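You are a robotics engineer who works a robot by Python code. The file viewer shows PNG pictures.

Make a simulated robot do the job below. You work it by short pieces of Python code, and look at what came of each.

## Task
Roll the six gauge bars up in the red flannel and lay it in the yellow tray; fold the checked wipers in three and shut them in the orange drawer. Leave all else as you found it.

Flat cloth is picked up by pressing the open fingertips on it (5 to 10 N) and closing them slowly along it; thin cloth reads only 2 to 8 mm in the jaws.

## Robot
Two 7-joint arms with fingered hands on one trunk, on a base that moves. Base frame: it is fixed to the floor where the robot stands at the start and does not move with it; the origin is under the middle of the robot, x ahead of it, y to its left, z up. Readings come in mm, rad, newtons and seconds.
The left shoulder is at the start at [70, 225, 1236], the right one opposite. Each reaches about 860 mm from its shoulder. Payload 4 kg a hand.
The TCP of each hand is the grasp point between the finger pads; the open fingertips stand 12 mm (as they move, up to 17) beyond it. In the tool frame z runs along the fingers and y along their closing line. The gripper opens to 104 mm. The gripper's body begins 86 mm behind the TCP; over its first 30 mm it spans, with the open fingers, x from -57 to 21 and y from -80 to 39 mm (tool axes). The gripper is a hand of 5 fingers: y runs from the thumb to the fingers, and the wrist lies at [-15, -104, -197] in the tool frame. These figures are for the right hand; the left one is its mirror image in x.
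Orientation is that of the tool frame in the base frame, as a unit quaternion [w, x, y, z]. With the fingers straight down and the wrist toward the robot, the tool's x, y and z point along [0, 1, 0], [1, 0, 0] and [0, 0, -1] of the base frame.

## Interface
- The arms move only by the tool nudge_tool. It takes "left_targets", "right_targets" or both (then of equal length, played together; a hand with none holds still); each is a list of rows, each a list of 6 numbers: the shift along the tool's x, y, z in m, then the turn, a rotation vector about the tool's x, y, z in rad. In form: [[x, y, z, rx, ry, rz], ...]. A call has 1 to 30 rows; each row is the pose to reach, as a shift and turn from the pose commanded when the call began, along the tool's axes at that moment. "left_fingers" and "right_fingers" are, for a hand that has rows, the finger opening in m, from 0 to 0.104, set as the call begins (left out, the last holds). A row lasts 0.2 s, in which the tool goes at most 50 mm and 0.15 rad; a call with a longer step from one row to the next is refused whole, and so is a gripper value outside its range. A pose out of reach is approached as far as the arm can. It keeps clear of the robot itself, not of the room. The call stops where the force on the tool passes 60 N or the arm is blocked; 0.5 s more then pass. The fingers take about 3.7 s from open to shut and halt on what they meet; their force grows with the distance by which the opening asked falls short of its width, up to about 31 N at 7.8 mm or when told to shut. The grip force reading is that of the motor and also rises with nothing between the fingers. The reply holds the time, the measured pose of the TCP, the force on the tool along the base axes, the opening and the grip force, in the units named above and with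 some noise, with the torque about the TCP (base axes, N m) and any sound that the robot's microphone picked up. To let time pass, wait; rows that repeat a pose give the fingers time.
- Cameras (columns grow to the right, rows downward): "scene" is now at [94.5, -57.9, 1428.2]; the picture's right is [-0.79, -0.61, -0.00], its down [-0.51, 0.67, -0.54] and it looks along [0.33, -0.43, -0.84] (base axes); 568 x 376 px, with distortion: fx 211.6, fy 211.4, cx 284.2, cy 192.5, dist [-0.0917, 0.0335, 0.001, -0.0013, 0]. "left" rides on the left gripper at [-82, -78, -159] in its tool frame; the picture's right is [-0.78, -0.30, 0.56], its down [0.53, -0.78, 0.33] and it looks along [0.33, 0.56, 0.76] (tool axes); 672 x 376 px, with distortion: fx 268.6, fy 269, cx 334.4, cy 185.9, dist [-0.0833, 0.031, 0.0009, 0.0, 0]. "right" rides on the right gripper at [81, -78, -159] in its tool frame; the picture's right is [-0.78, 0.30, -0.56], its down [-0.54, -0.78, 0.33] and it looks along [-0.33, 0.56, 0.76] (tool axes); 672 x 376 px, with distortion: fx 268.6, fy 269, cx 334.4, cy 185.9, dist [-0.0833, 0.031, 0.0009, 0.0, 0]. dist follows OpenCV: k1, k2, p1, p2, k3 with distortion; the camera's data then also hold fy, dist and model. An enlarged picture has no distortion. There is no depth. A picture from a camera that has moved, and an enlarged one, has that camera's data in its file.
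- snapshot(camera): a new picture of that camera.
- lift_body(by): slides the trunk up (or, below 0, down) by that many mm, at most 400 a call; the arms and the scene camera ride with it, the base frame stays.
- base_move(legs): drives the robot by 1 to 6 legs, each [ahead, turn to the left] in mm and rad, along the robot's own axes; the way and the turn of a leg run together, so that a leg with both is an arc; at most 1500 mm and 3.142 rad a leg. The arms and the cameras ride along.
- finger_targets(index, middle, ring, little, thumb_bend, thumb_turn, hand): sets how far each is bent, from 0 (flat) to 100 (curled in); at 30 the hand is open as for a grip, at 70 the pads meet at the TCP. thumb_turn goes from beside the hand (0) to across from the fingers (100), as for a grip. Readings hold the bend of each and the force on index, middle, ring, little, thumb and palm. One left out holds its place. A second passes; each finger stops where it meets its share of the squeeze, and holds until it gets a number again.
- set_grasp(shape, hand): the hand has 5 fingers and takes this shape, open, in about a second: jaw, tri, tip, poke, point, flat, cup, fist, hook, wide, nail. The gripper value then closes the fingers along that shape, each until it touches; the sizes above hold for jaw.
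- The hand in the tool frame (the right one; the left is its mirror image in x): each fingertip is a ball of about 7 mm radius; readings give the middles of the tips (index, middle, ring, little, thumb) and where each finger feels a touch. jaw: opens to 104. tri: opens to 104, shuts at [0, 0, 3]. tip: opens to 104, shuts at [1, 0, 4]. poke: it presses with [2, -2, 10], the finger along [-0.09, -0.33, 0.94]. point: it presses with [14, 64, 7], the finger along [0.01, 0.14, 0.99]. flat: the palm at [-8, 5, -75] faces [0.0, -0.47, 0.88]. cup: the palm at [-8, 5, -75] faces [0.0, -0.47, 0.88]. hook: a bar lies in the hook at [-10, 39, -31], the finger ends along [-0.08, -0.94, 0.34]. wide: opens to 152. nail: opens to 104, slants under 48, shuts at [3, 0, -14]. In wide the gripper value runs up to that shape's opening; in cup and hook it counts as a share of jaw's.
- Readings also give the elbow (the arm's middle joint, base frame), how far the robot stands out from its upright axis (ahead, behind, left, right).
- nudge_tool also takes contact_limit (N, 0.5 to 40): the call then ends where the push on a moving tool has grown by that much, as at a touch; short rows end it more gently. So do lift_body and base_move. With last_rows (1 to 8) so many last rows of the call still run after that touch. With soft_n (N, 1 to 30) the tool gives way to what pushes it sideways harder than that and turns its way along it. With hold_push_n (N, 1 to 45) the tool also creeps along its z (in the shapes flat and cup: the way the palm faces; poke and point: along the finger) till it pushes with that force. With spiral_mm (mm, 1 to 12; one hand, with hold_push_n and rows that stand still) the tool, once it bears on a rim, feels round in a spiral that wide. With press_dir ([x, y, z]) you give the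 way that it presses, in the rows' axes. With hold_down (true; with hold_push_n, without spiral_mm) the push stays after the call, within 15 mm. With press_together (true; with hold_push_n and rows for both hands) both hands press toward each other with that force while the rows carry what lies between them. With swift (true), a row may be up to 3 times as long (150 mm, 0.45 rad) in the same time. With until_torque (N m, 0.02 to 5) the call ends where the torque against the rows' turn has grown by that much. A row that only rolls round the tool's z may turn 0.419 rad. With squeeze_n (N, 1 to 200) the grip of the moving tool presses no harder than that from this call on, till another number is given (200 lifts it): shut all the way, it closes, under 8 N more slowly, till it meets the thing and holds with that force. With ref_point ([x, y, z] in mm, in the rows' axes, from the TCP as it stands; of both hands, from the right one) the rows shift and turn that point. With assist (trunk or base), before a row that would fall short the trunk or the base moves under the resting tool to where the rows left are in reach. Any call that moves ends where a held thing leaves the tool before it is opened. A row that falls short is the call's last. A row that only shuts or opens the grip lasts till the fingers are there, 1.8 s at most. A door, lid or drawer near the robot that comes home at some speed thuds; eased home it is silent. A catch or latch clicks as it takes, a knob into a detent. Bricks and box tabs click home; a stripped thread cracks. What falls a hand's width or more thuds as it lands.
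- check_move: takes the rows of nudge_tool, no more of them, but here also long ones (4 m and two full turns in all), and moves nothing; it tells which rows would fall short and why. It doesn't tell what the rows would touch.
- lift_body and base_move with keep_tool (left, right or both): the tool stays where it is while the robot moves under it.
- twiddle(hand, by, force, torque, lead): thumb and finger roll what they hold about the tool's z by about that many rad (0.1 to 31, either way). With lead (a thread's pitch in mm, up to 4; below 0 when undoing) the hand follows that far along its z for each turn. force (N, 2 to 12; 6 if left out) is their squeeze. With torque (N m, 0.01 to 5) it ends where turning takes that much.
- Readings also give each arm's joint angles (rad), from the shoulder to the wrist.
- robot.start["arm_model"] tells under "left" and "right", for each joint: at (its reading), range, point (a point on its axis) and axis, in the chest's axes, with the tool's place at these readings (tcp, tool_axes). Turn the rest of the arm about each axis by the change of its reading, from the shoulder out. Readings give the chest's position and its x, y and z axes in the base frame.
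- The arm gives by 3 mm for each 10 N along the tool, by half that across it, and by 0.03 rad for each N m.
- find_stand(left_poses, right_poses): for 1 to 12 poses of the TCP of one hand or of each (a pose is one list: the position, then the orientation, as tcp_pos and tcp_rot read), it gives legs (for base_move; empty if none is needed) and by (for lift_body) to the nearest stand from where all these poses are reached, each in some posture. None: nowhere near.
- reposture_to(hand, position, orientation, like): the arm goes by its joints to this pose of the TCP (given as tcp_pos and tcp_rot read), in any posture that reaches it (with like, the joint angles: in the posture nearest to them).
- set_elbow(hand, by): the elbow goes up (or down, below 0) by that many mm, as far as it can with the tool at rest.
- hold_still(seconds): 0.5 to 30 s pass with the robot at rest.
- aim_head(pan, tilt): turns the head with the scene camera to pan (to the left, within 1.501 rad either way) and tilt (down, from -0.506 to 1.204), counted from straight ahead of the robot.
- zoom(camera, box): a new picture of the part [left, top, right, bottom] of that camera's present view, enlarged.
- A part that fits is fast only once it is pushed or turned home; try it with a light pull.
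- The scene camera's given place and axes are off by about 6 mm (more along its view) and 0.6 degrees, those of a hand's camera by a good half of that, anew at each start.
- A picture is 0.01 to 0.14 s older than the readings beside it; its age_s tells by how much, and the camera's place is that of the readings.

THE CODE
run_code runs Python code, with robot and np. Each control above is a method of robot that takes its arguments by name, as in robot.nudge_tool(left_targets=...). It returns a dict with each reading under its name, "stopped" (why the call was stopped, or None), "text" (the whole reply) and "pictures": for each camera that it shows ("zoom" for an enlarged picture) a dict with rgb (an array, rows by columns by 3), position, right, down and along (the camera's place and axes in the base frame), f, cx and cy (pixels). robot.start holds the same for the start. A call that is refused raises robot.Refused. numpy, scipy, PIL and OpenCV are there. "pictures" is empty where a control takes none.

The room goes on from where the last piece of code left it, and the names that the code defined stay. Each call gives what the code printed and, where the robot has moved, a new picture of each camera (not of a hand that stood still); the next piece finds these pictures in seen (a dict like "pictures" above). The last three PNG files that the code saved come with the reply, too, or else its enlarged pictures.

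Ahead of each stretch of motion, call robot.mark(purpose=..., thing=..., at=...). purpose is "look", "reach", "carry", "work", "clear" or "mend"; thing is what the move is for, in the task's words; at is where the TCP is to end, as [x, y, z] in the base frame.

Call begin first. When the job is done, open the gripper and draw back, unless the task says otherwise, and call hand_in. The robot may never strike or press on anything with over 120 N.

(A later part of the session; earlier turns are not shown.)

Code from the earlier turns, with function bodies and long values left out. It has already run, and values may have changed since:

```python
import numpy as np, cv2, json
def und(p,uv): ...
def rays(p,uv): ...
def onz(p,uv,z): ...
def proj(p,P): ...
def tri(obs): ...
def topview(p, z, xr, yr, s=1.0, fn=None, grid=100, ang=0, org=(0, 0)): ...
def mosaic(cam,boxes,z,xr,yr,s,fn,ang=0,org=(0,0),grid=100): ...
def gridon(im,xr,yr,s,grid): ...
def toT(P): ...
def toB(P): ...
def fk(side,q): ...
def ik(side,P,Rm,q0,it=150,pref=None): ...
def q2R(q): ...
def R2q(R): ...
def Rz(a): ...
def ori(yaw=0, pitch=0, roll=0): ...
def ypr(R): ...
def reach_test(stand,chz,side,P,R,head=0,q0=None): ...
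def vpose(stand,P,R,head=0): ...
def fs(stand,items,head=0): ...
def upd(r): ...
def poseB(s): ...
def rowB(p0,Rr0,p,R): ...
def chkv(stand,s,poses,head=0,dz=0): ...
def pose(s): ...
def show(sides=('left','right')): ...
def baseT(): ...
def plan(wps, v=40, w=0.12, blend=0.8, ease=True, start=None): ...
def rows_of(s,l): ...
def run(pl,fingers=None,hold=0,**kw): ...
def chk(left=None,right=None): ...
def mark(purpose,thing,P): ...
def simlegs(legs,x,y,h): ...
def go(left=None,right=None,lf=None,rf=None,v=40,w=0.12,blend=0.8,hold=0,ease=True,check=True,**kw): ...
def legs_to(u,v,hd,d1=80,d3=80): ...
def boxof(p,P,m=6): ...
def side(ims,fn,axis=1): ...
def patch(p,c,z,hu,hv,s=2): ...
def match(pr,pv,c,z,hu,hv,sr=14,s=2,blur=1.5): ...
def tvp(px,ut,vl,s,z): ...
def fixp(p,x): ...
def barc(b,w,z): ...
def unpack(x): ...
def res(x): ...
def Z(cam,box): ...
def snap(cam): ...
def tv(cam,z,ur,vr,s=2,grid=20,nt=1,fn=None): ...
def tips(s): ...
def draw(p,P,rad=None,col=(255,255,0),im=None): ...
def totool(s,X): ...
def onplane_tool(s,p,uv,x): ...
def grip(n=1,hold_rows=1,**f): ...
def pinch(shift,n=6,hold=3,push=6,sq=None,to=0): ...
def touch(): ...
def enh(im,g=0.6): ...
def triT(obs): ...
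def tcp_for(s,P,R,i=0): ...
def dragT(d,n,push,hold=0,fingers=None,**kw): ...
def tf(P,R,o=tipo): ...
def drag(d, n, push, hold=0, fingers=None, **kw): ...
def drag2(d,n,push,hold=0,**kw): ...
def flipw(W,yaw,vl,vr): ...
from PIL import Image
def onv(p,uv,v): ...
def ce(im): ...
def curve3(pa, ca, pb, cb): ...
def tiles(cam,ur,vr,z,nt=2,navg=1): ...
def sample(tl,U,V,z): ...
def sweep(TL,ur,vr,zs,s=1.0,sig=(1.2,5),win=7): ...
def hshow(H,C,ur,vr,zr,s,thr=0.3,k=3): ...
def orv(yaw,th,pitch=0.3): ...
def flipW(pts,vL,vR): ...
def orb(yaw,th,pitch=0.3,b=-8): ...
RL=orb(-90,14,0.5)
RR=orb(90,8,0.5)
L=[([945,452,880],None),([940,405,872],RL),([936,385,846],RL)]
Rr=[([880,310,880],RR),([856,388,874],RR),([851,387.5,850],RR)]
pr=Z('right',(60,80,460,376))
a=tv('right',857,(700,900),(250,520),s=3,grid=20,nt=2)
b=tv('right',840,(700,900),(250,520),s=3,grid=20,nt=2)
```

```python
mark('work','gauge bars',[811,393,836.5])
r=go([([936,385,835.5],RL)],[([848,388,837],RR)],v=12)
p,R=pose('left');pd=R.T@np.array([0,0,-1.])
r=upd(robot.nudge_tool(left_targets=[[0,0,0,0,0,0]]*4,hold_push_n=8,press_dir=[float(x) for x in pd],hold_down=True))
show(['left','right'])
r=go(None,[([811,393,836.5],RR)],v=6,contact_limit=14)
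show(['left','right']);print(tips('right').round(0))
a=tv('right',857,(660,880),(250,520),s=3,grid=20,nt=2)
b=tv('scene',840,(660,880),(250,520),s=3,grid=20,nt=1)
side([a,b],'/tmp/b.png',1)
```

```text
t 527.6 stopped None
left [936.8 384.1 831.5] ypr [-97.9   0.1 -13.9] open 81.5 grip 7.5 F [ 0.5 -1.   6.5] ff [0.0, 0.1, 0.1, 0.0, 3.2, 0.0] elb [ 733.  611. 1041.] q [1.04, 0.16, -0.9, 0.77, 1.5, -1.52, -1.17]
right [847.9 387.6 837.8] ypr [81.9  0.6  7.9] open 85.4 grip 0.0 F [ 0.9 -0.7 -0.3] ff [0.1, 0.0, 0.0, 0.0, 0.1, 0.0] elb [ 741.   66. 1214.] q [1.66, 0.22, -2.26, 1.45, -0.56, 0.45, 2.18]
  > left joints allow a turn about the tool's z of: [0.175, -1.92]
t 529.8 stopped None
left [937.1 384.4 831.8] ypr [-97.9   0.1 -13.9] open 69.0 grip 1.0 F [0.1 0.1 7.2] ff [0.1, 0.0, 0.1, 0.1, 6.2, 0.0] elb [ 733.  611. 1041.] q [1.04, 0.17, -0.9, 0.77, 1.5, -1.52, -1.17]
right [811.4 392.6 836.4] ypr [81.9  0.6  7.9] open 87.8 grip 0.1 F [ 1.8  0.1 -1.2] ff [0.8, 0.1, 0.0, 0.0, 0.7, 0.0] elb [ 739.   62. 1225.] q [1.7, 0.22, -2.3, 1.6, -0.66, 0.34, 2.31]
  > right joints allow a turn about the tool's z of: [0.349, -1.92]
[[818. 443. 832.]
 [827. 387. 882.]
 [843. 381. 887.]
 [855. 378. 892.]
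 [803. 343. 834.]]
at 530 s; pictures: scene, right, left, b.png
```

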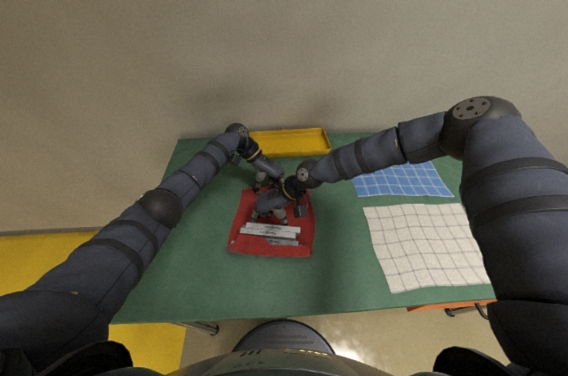

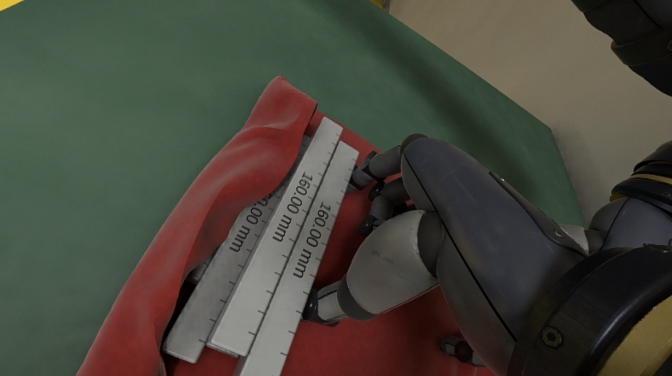

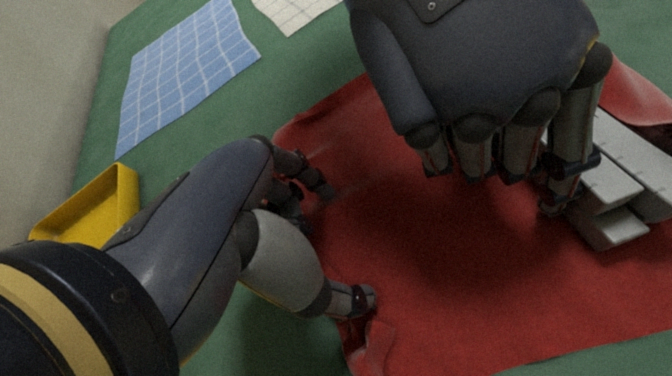

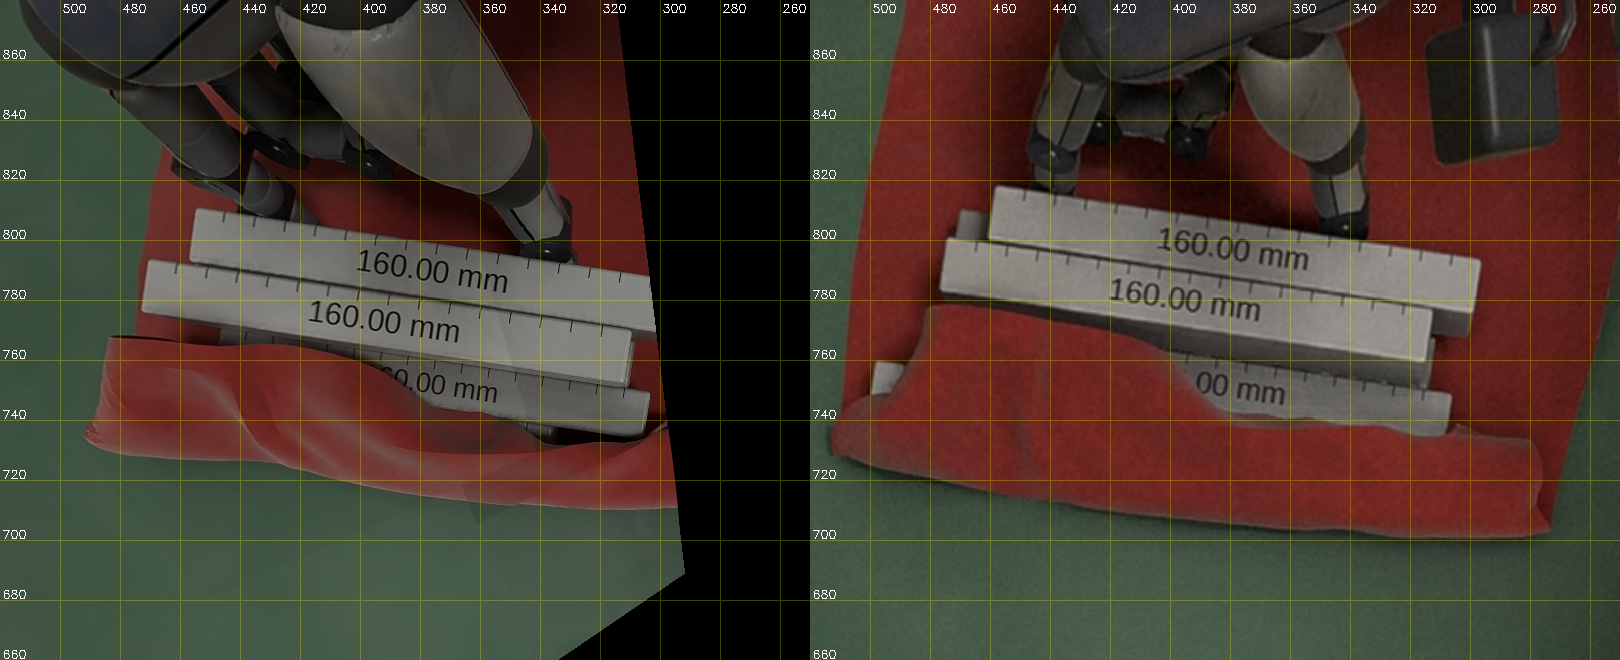

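```python
mark('work','gauge bars',[799,394.5,853])
r=go(None,[([814,392.5,838],RR),([814,392.5,853],RR),([798.5,394.7,853],RR)],v=[6,10,5],blend=0.5)
show(['left','right']);print(tips('right').round(0))
a=tv('right',857,(660,880),(250,530),s=3,grid=20,nt=2)
b=tv('scene',840,(660,880),(250,530),s=3,grid=20,nt=1)
side([a,b],'/tmp/b.png',1)
pl_=Z('left',(500,80,672,260)); Image.fromarray(ce(pl_['rgb'])).resize((1344,756),Image.LANCZOS).save('/tmp/a.png')
```

```text
t 531.3 stopped stopped in row 3 (right hand): the held thing left the tool; the commanded pose is now the measured one
left [937.1 384.7 831.8] ypr [-97.9  -0.  -13.9] open 68.6 grip 0.2 F [0.3 0.  8.1] ff [0.0, 0.0, 0.0, 0.1, 7.1, 0.0] elb [ 733.  611. 1041.] q [1.04, 0.16, -0.9, 0.77, 1.5, -1.52, -1.17]
right [811.3 393.2 852.4] ypr [81.9  0.1  7.9] open 87.0 grip 0.1 F [-0.3  0.5 -1.1] ff [0.0, 0.0, 0.0, 0.0, 0.0, 0.0] elb [ 738.   64. 1240.] q [1.74, 0.22, -2.3, 1.62, -0.64, 0.35, 2.34]
  > right joints allow a turn about the tool's z of: [0.349, -1.92]
  > stopped in row 3 (right hand): the held thing left the tool; the commanded pose is now the measured one
[[818. 443. 849.]
 [826. 387. 898.]
 [843. 380. 907.]
 [854. 379. 912.]
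 [803. 343. 850.]]
at 531 s; pictures: scene, right, b.png, a.png
```

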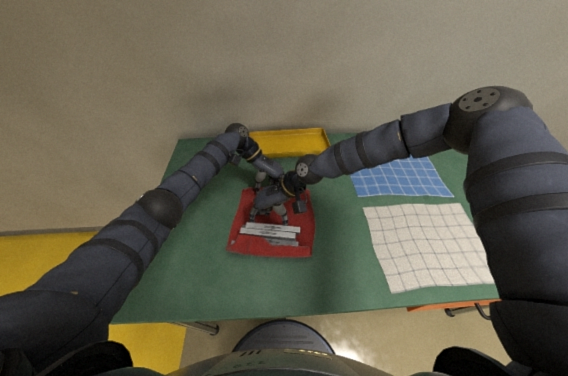

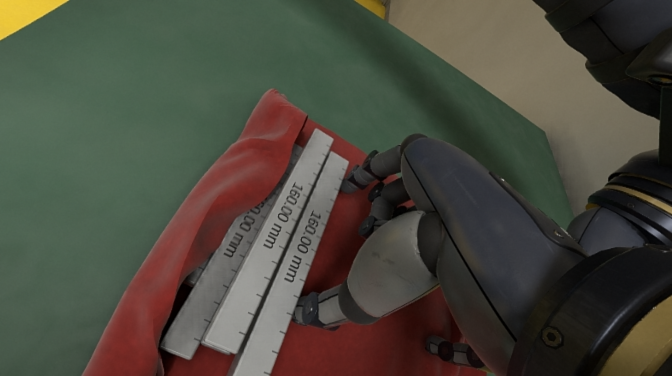

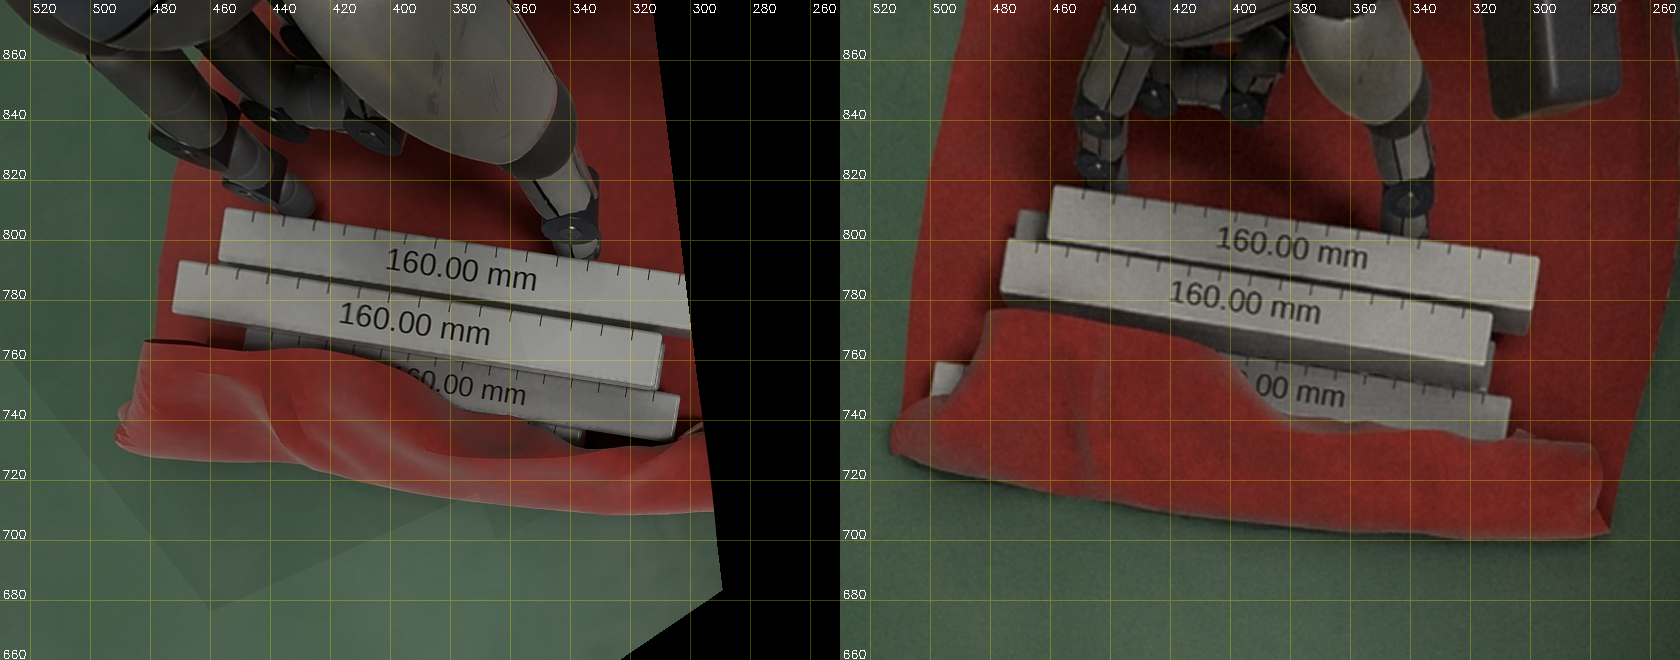

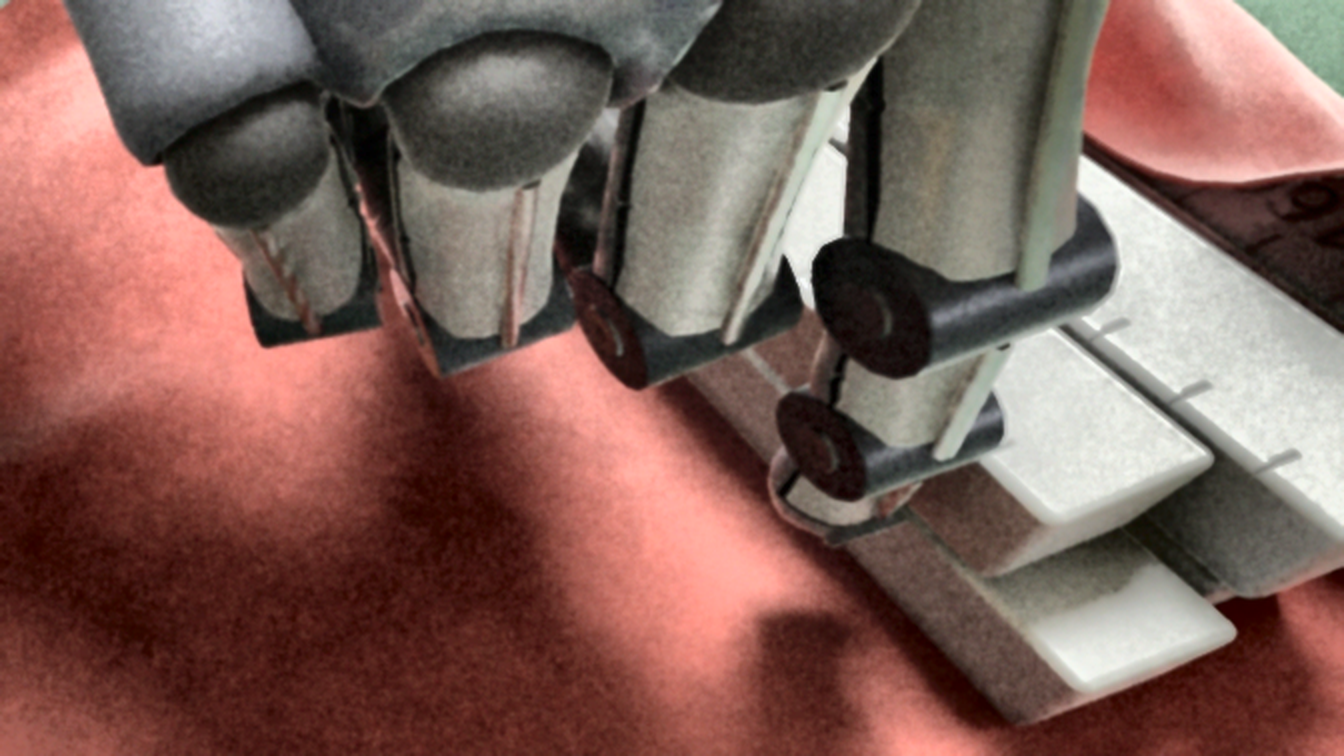

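```python
r=go(None,[([800,394.7,853],RR)],v=5,blend=0.5)
show(['left','right']);print(tips('right').round(0))
a=tv('right',857,(660,880),(250,530),s=3,grid=20,nt=2)
b=tv('scene',840,(660,880),(250,530),s=3,grid=20,nt=1)
side([a,b],'/tmp/b.png',1)
```

```text
t 532.6 stopped None
left [937.3 384.6 831.7] ypr [-97.9  -0.  -13.9] open 69.0 grip 0.7 F [ 0.1 -0.1  8.2] ff [0.0, 0.0, 0.1, 0.0, 7.1, 0.1] elb [ 733.  611. 1041.] q [1.04, 0.16, -0.9, 0.77, 1.5, -1.52, -1.17]
right [801.  394.3 853.2] ypr [81.9  0.6  7.8] open 83.1 grip 2.3 F [ 1.1 -1.3  0.6] ff [0.1, 0.0, 0.0, 0.0, 0.5, 0.0] elb [ 737.   63. 1244.] q [1.76, 0.22, -2.32, 1.67, -0.64, 0.31, 2.35]
  > right joints allow a turn about the tool's z of: [0.349, -2.094]
[[806. 436. 849.]
 [816. 389. 904.]
 [833. 382. 909.]
 [844. 380. 914.]
 [795. 352. 848.]]
at 533 s; pictures: scene, right, b.png
```

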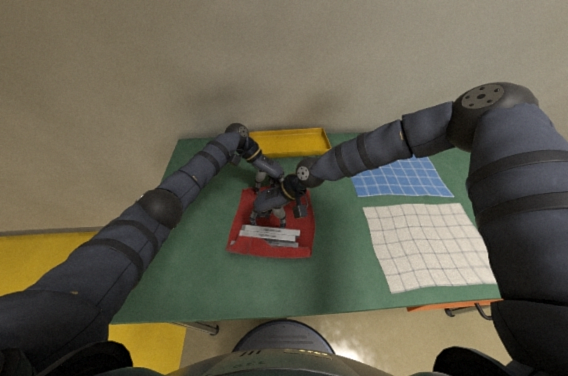

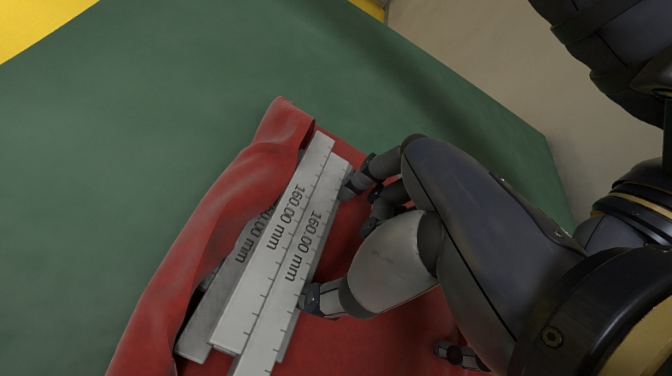

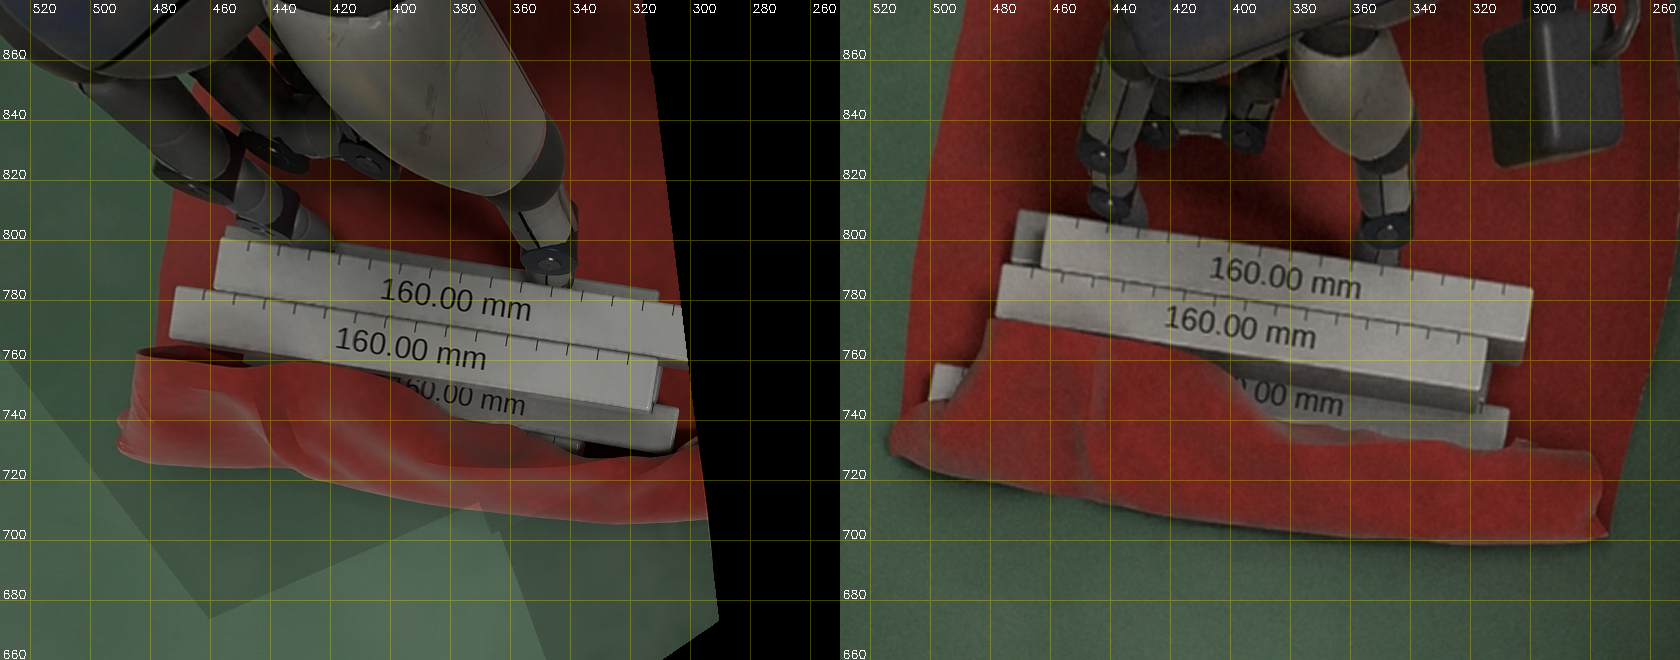

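```python
print(tips('left').round(0))
pl_=Z('left',(270,230,470,376)); Image.fromarray(ce(pl_['rgb'])).resize((1344,756),Image.LANCZOS).save('/tmp/a.png')
pl_=Z('left',(230,100,430,250)); Image.fromarray(ce(pl_['rgb'])).resize((1344,756),Image.LANCZOS).save('/tmp/c.png')
a=tv('left',826,(880,1010),(230,530),s=4,grid=20,nt=2)
b=tv('scene',826,(880,1010),(230,530),s=4,grid=20,nt=1)
side([a,b],'/tmp/b.png',0)
```

```text
[[931. 345. 828.]
 [958. 386. 878.]
 [976. 386. 881.]
 [990. 385. 884.]
 [942. 429. 828.]]
at 533 s; pictures: a.png, c.png, b.png
```

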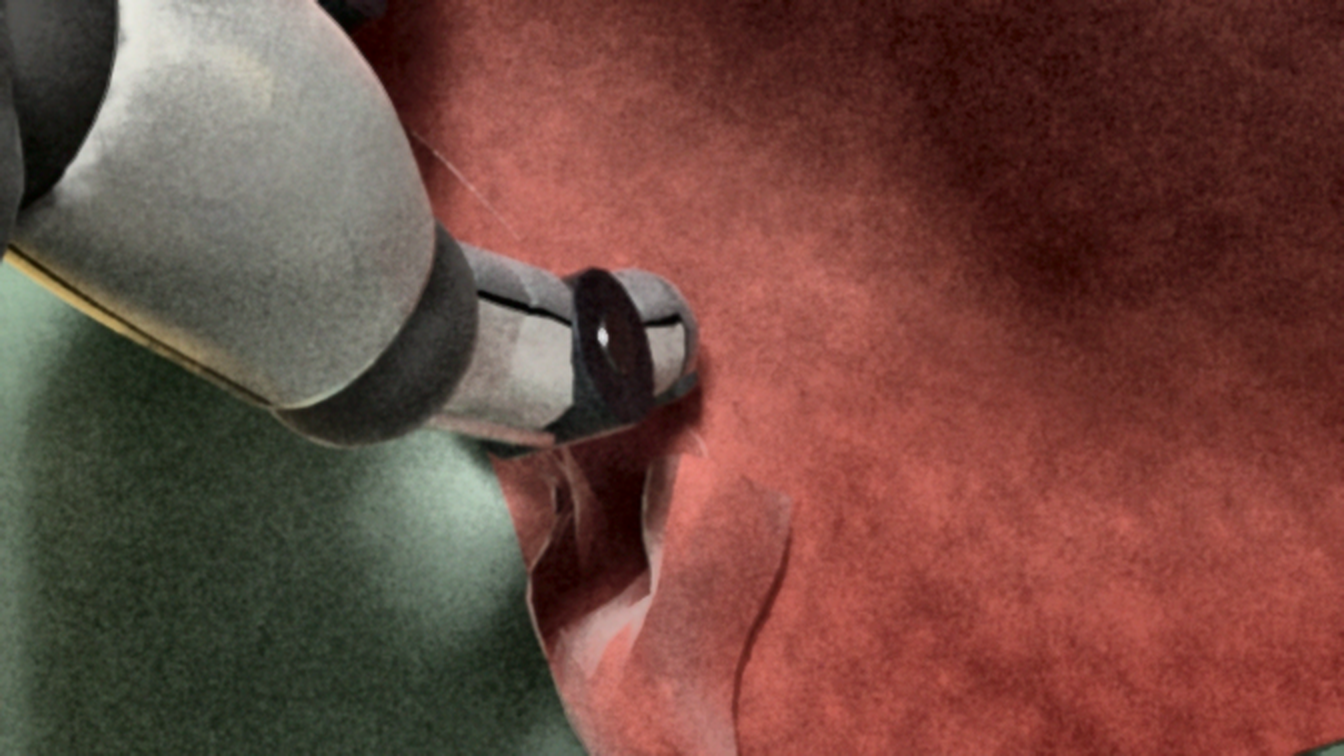

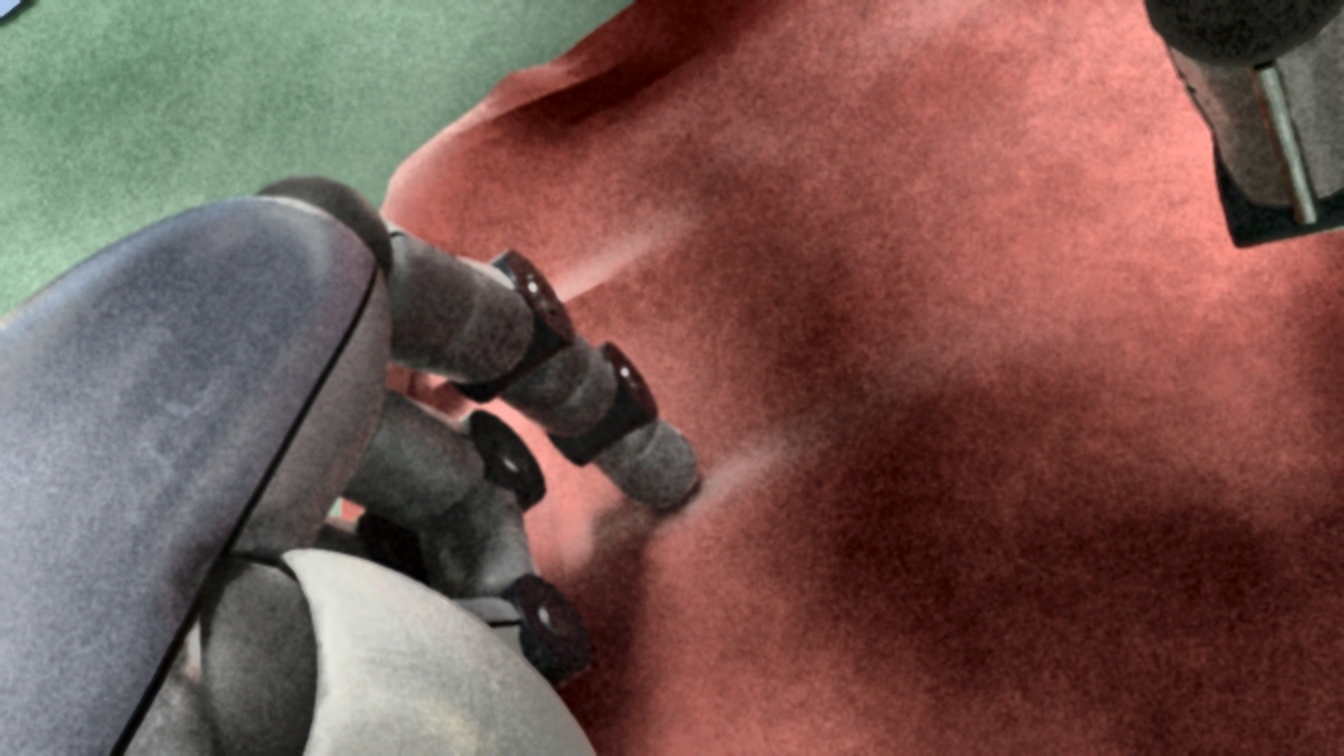

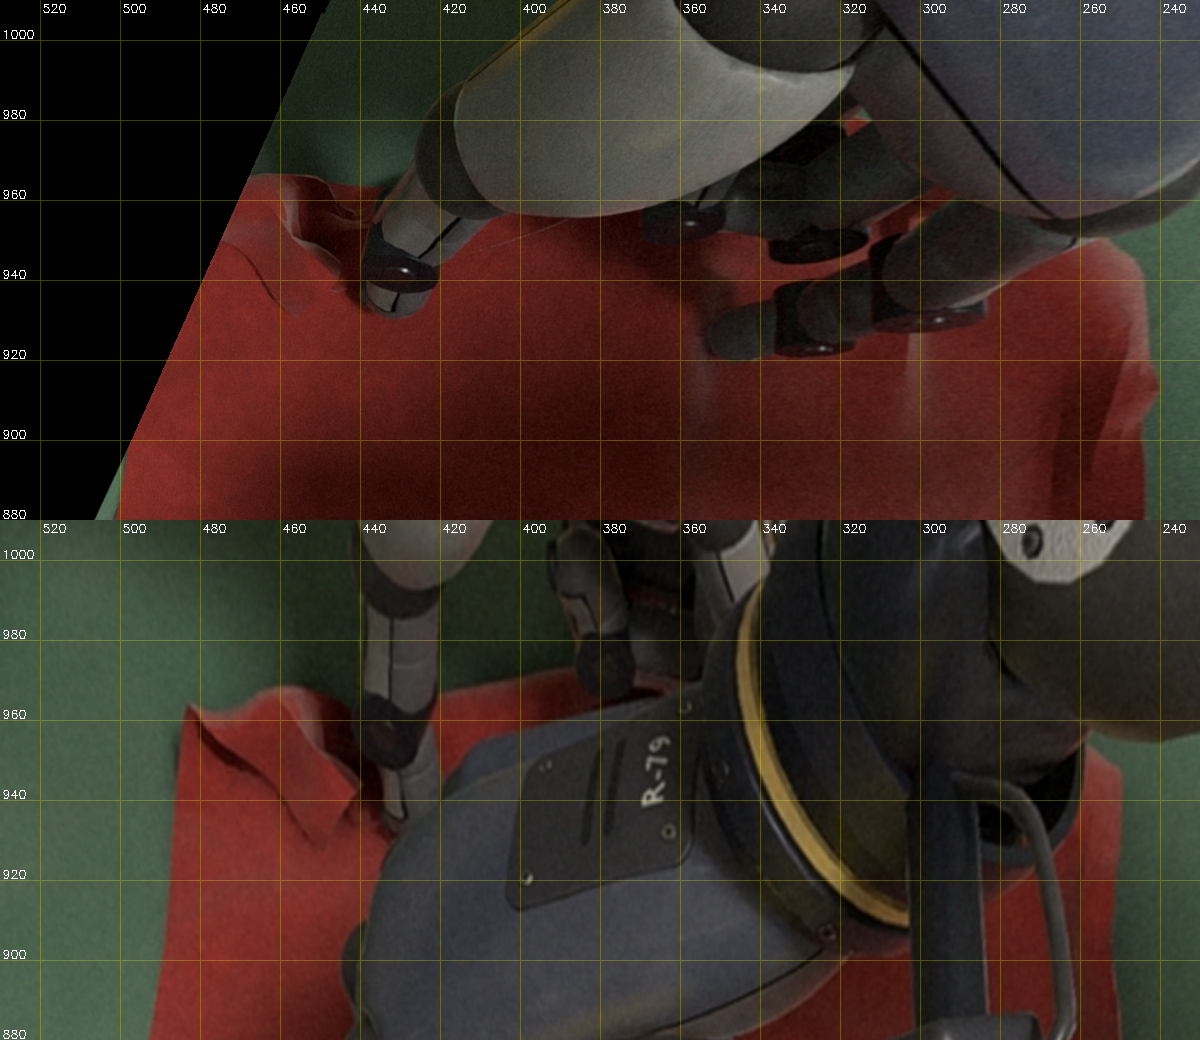

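```python
mark('work','red flannel',[976,462,862])
RL=orb(-90,2,1.3,-4)
L=[([937,382,846],None),([940,336,843],orb(-90,8,1.3,-4)),([952,330,835.3],RL),([978,336,835.3],RL),([982,400,835.3],RL),([981,470,835.3],RL),([978,466,862],RL)]
Rw=orb(88,4,1.3)
Rr=[([806,393,862],RR),([815,330,900],Rw),([820,300,900],Rw),([825,285,900],Rw),([850,285,900],Rw),([900,290,890],Rw),([930,295,880],Rw)]
r=go(L,Rr,lf=32,rf=32,v=[15,22,12,14,16,16,18],blend=0.5)
show(['left','right']);print(tips('left').round(0))
a=tv('left',826,(880,1020),(230,530),s=3.5,grid=20,nt=2)
b=tv('scene',826,(880,1020),(230,530),s=3.5,grid=20,nt=1)
c=tv('right',826,(880,1020),(230,530),s=3.5,grid=20,nt=2)
side([a,b,c],'/tmp/b.png',0)
```

```text
t 533.5 stopped stopped in row 3 (right hand): the held thing left the tool; the commanded pose is now the measured one
left [937.  366.5 840.9] ypr [-96.4   0.8 -12.3] open 33.9 grip 1.1 F [ 0.3  0.7 -0.4] ff [0.0, 0.0, 0.1, 0.1, 0.0, 0.0] elb [ 731.  612. 1038.] q [1.03, 0.17, -0.89, 0.84, 1.48, -1.49, -1.1]
right [808.4 371.4 874.8] ypr [81.4  0.7  6.9] open 48.0 grip 1.3 F [-0.1 -0.7 -0.1] ff [0.0, 0.0, 0.1, 0.0, 0.0, 0.0] elb [ 728.   41. 1262.] q [1.82, 0.29, -2.32, 1.72, -0.64, 0.33, 2.33]
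  > left joints allow a turn about the tool's z of: [0.349, -1.92]
  > right joints allow a turn about the tool's z of: [0.349, -5.934]
  > stopped in row 3 (right hand): the held thing left the tool; the commanded pose is now the measured one
[[933. 345. 838.]
 [956. 369. 886.]
 [974. 371. 890.]
 [986. 369. 895.]
 [940. 391. 837.]]
at 534 s; pictures: scene, right, left, b.png
```

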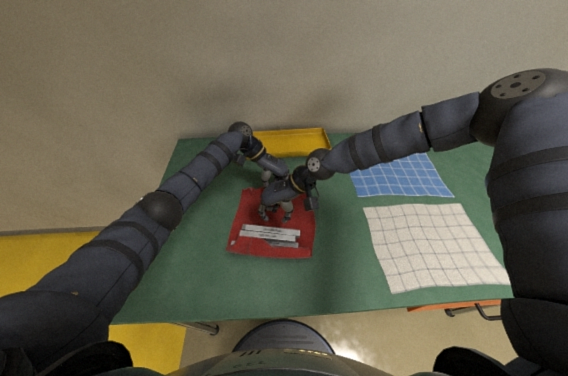

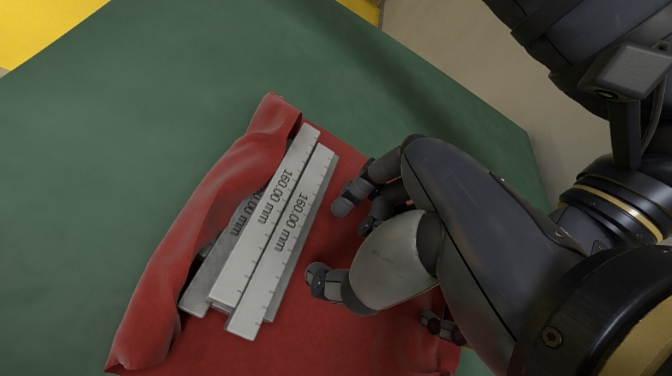

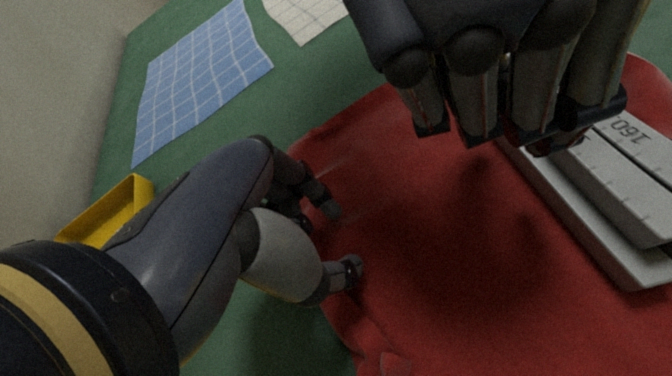

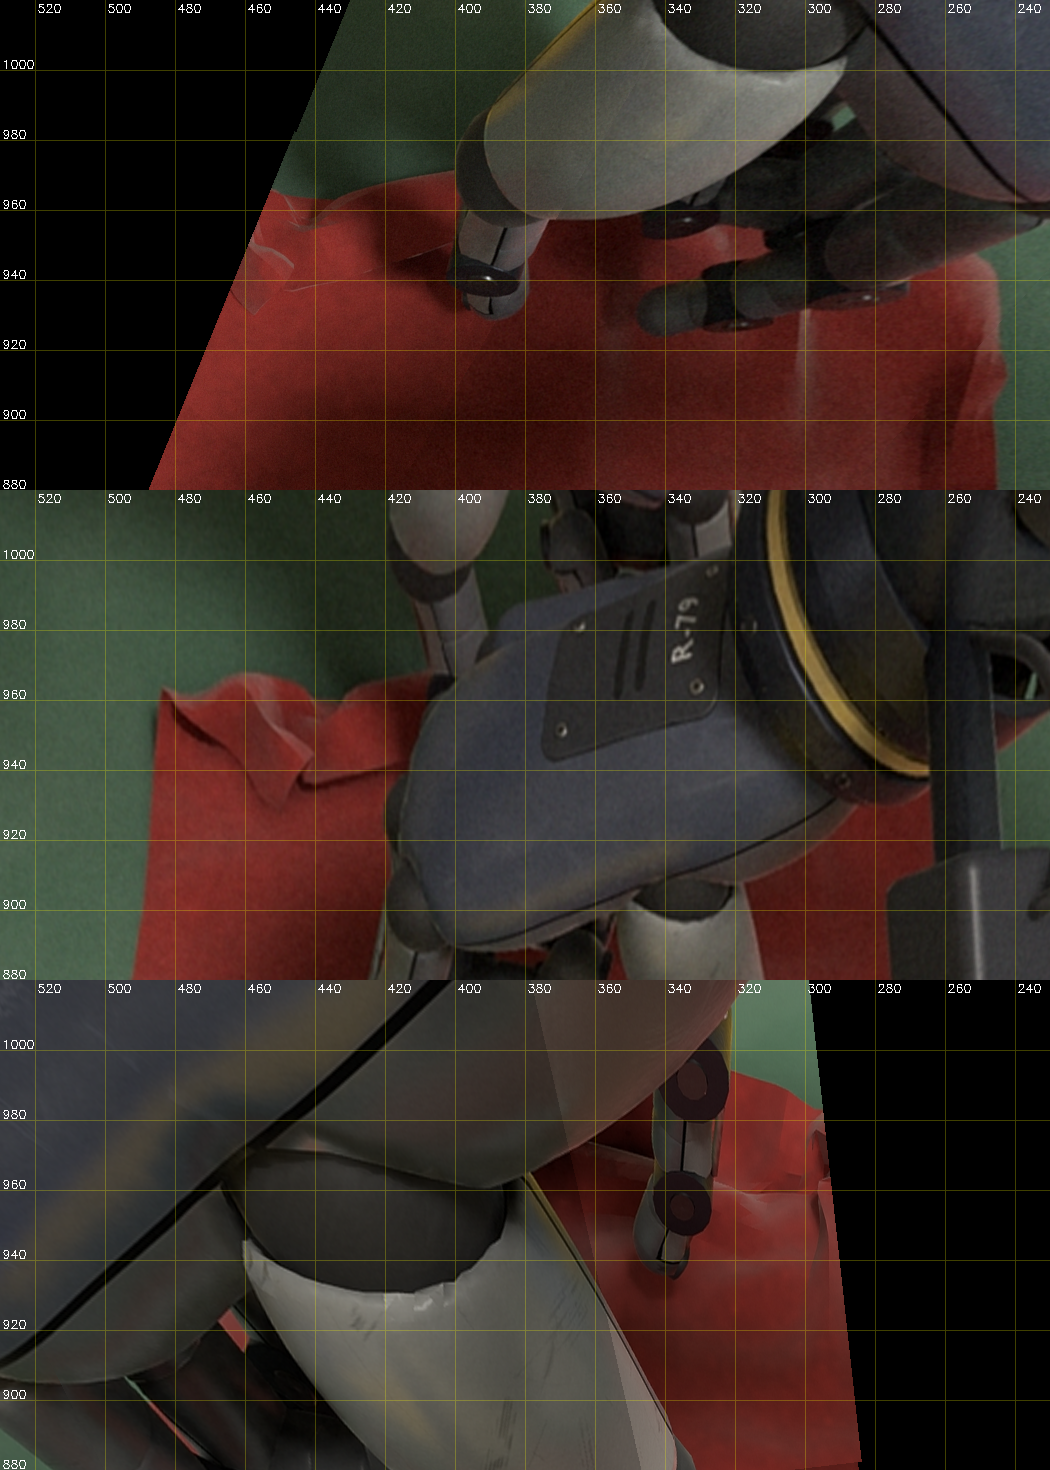

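```python
r=go(L[1:],Rr[1:],lf=32,rf=32,v=[25,12,14,16,16,18],blend=0.5)
show(['left','right']);print(tips('left').round(0))
a=tv('left',826,(880,1020),(230,530),s=3.5,grid=20,nt=2)
b=tv('scene',826,(880,1020),(230,530),s=3.5,grid=20,nt=1)
c=tv('right',826,(880,1020),(230,530),s=3.5,grid=20,nt=2)
side([a,b,c],'/tmp/b.png',0)
```

```text
t 538.0 stopped None
left [978.4 467.  861.7] ypr [-93.9   1.5  -1.9] open 33.5 grip 0.2 F [ 0.3  0.6 -0.9] ff [0.0, 0.1, 0.0, 0.0, 0.0, 0.0] elb [ 718.  684. 1041.] q [1.0, 0.39, -0.8, 0.98, 1.49, -1.46, -1.23]
right [929.8 296.1 879.8] ypr [80.   1.   4.3] open 32.4 grip 0.2 F [-0.1 -0.4 -0.6] ff [0.0, 0.1, 0.0, 0.0, 0.1, 0.0] elb [ 724.   13. 1217.] q [1.67, 0.39, -2.17, 1.28, -0.56, 0.69, 2.02]
  > left joints allow a turn about the tool's z of: [0.524, -2.793]
  > right joints allow a turn about the tool's z of: [0.524, -1.047]
[[ 976.  444.  859.]
 [ 988.  471.  909.]
 [1005.  474.  916.]
 [1018.  474.  922.]
 [ 980.  491.  858.]]
at 540 s; pictures: scene, right, left, b.png
```

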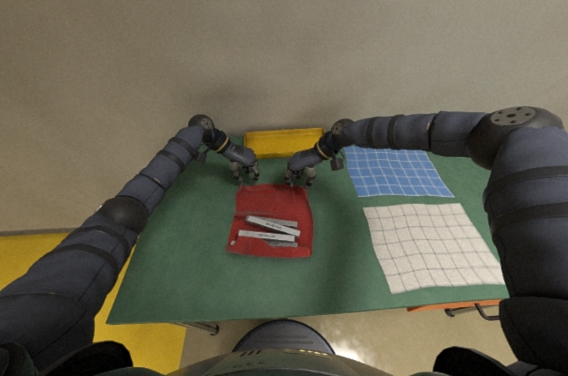

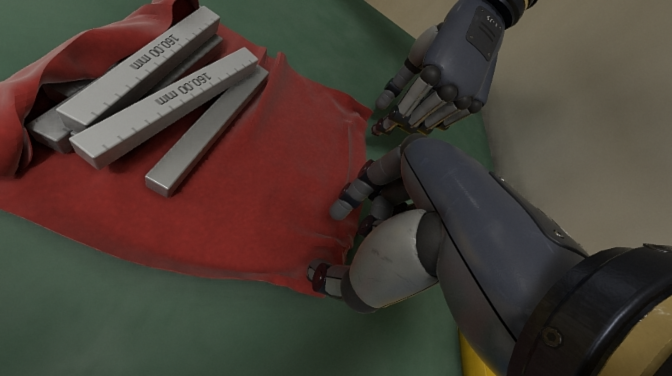

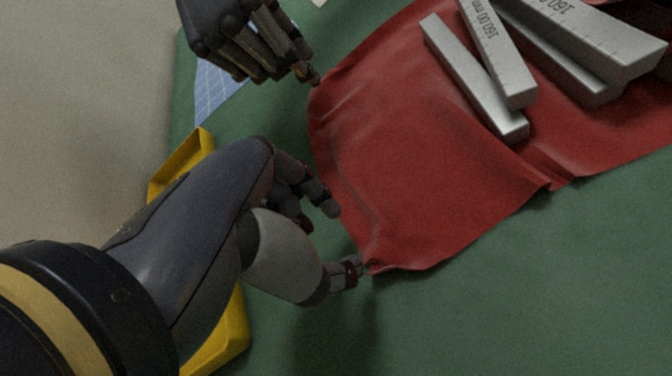

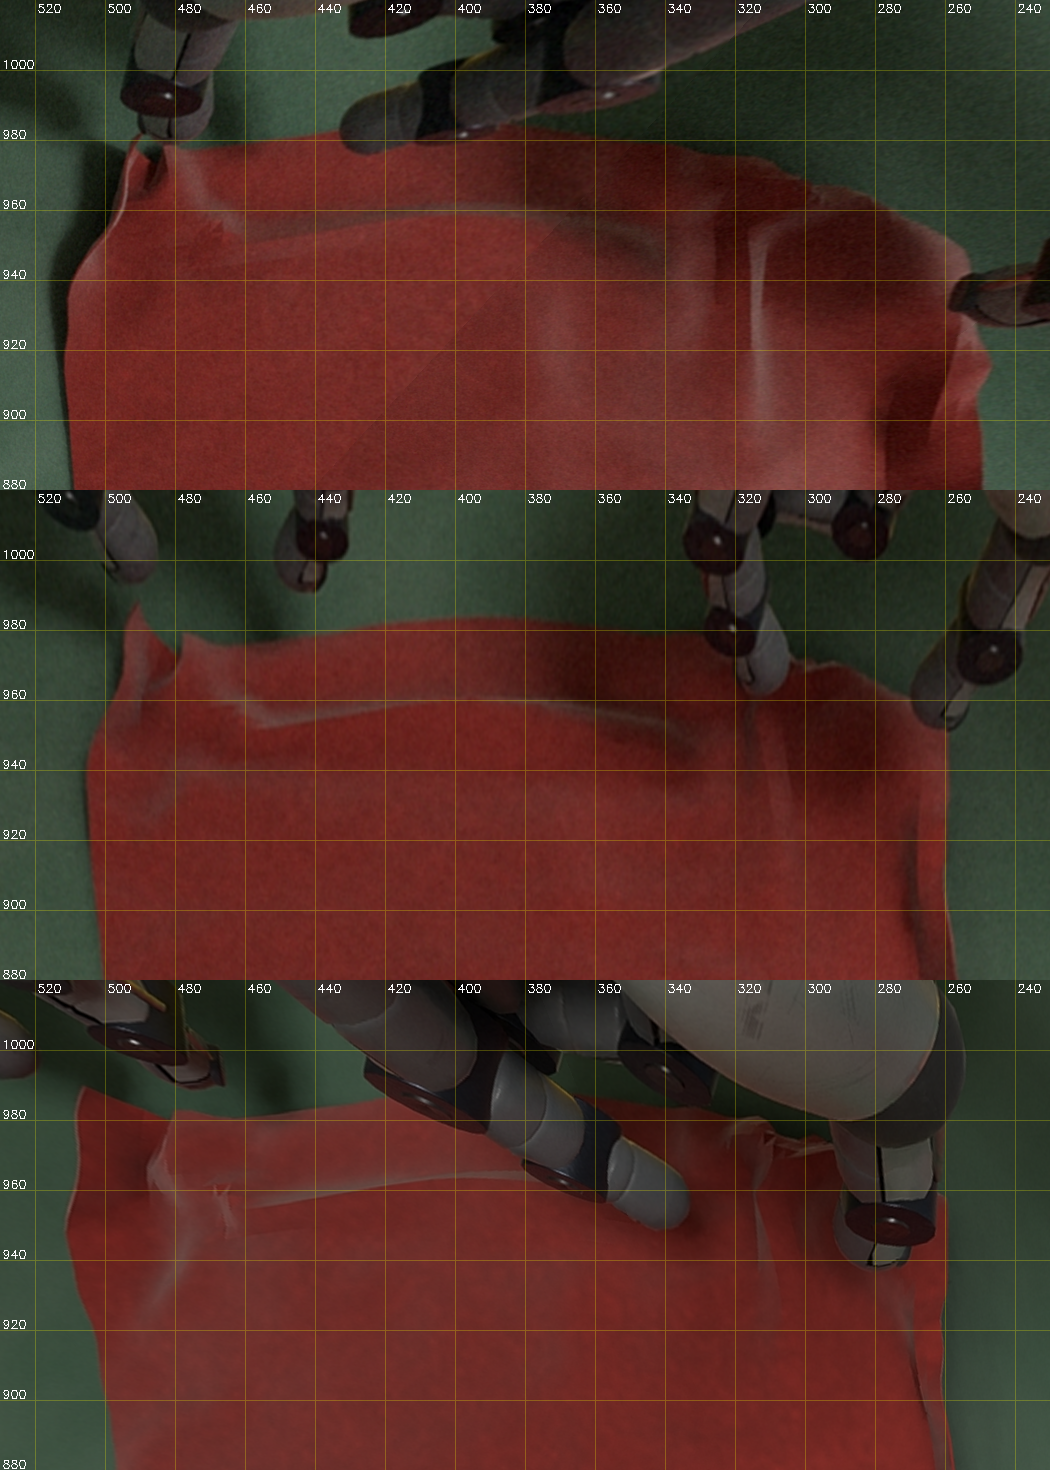

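```python
a=tv('right',845,(680,900),(250,530),s=3,grid=20,nt=2)
b=tv('scene',845,(680,900),(250,530),s=3,grid=20,nt=2)
side([a,b],'/tmp/b.png',1)
pr=Z('right',(0,0,320,200)); Image.fromarray(ce(pr['rgb'])).resize((1344,756),Image.LANCZOS).save('/tmp/a.png')
pl_=Z('left',(400,0,672,200)); Image.fromarray(ce(pl_['rgb'])).resize((1344,756),Image.LANCZOS).save('/tmp/c.png')
```

```text
at 541 s; pictures: b.png, a.png, c.png
```

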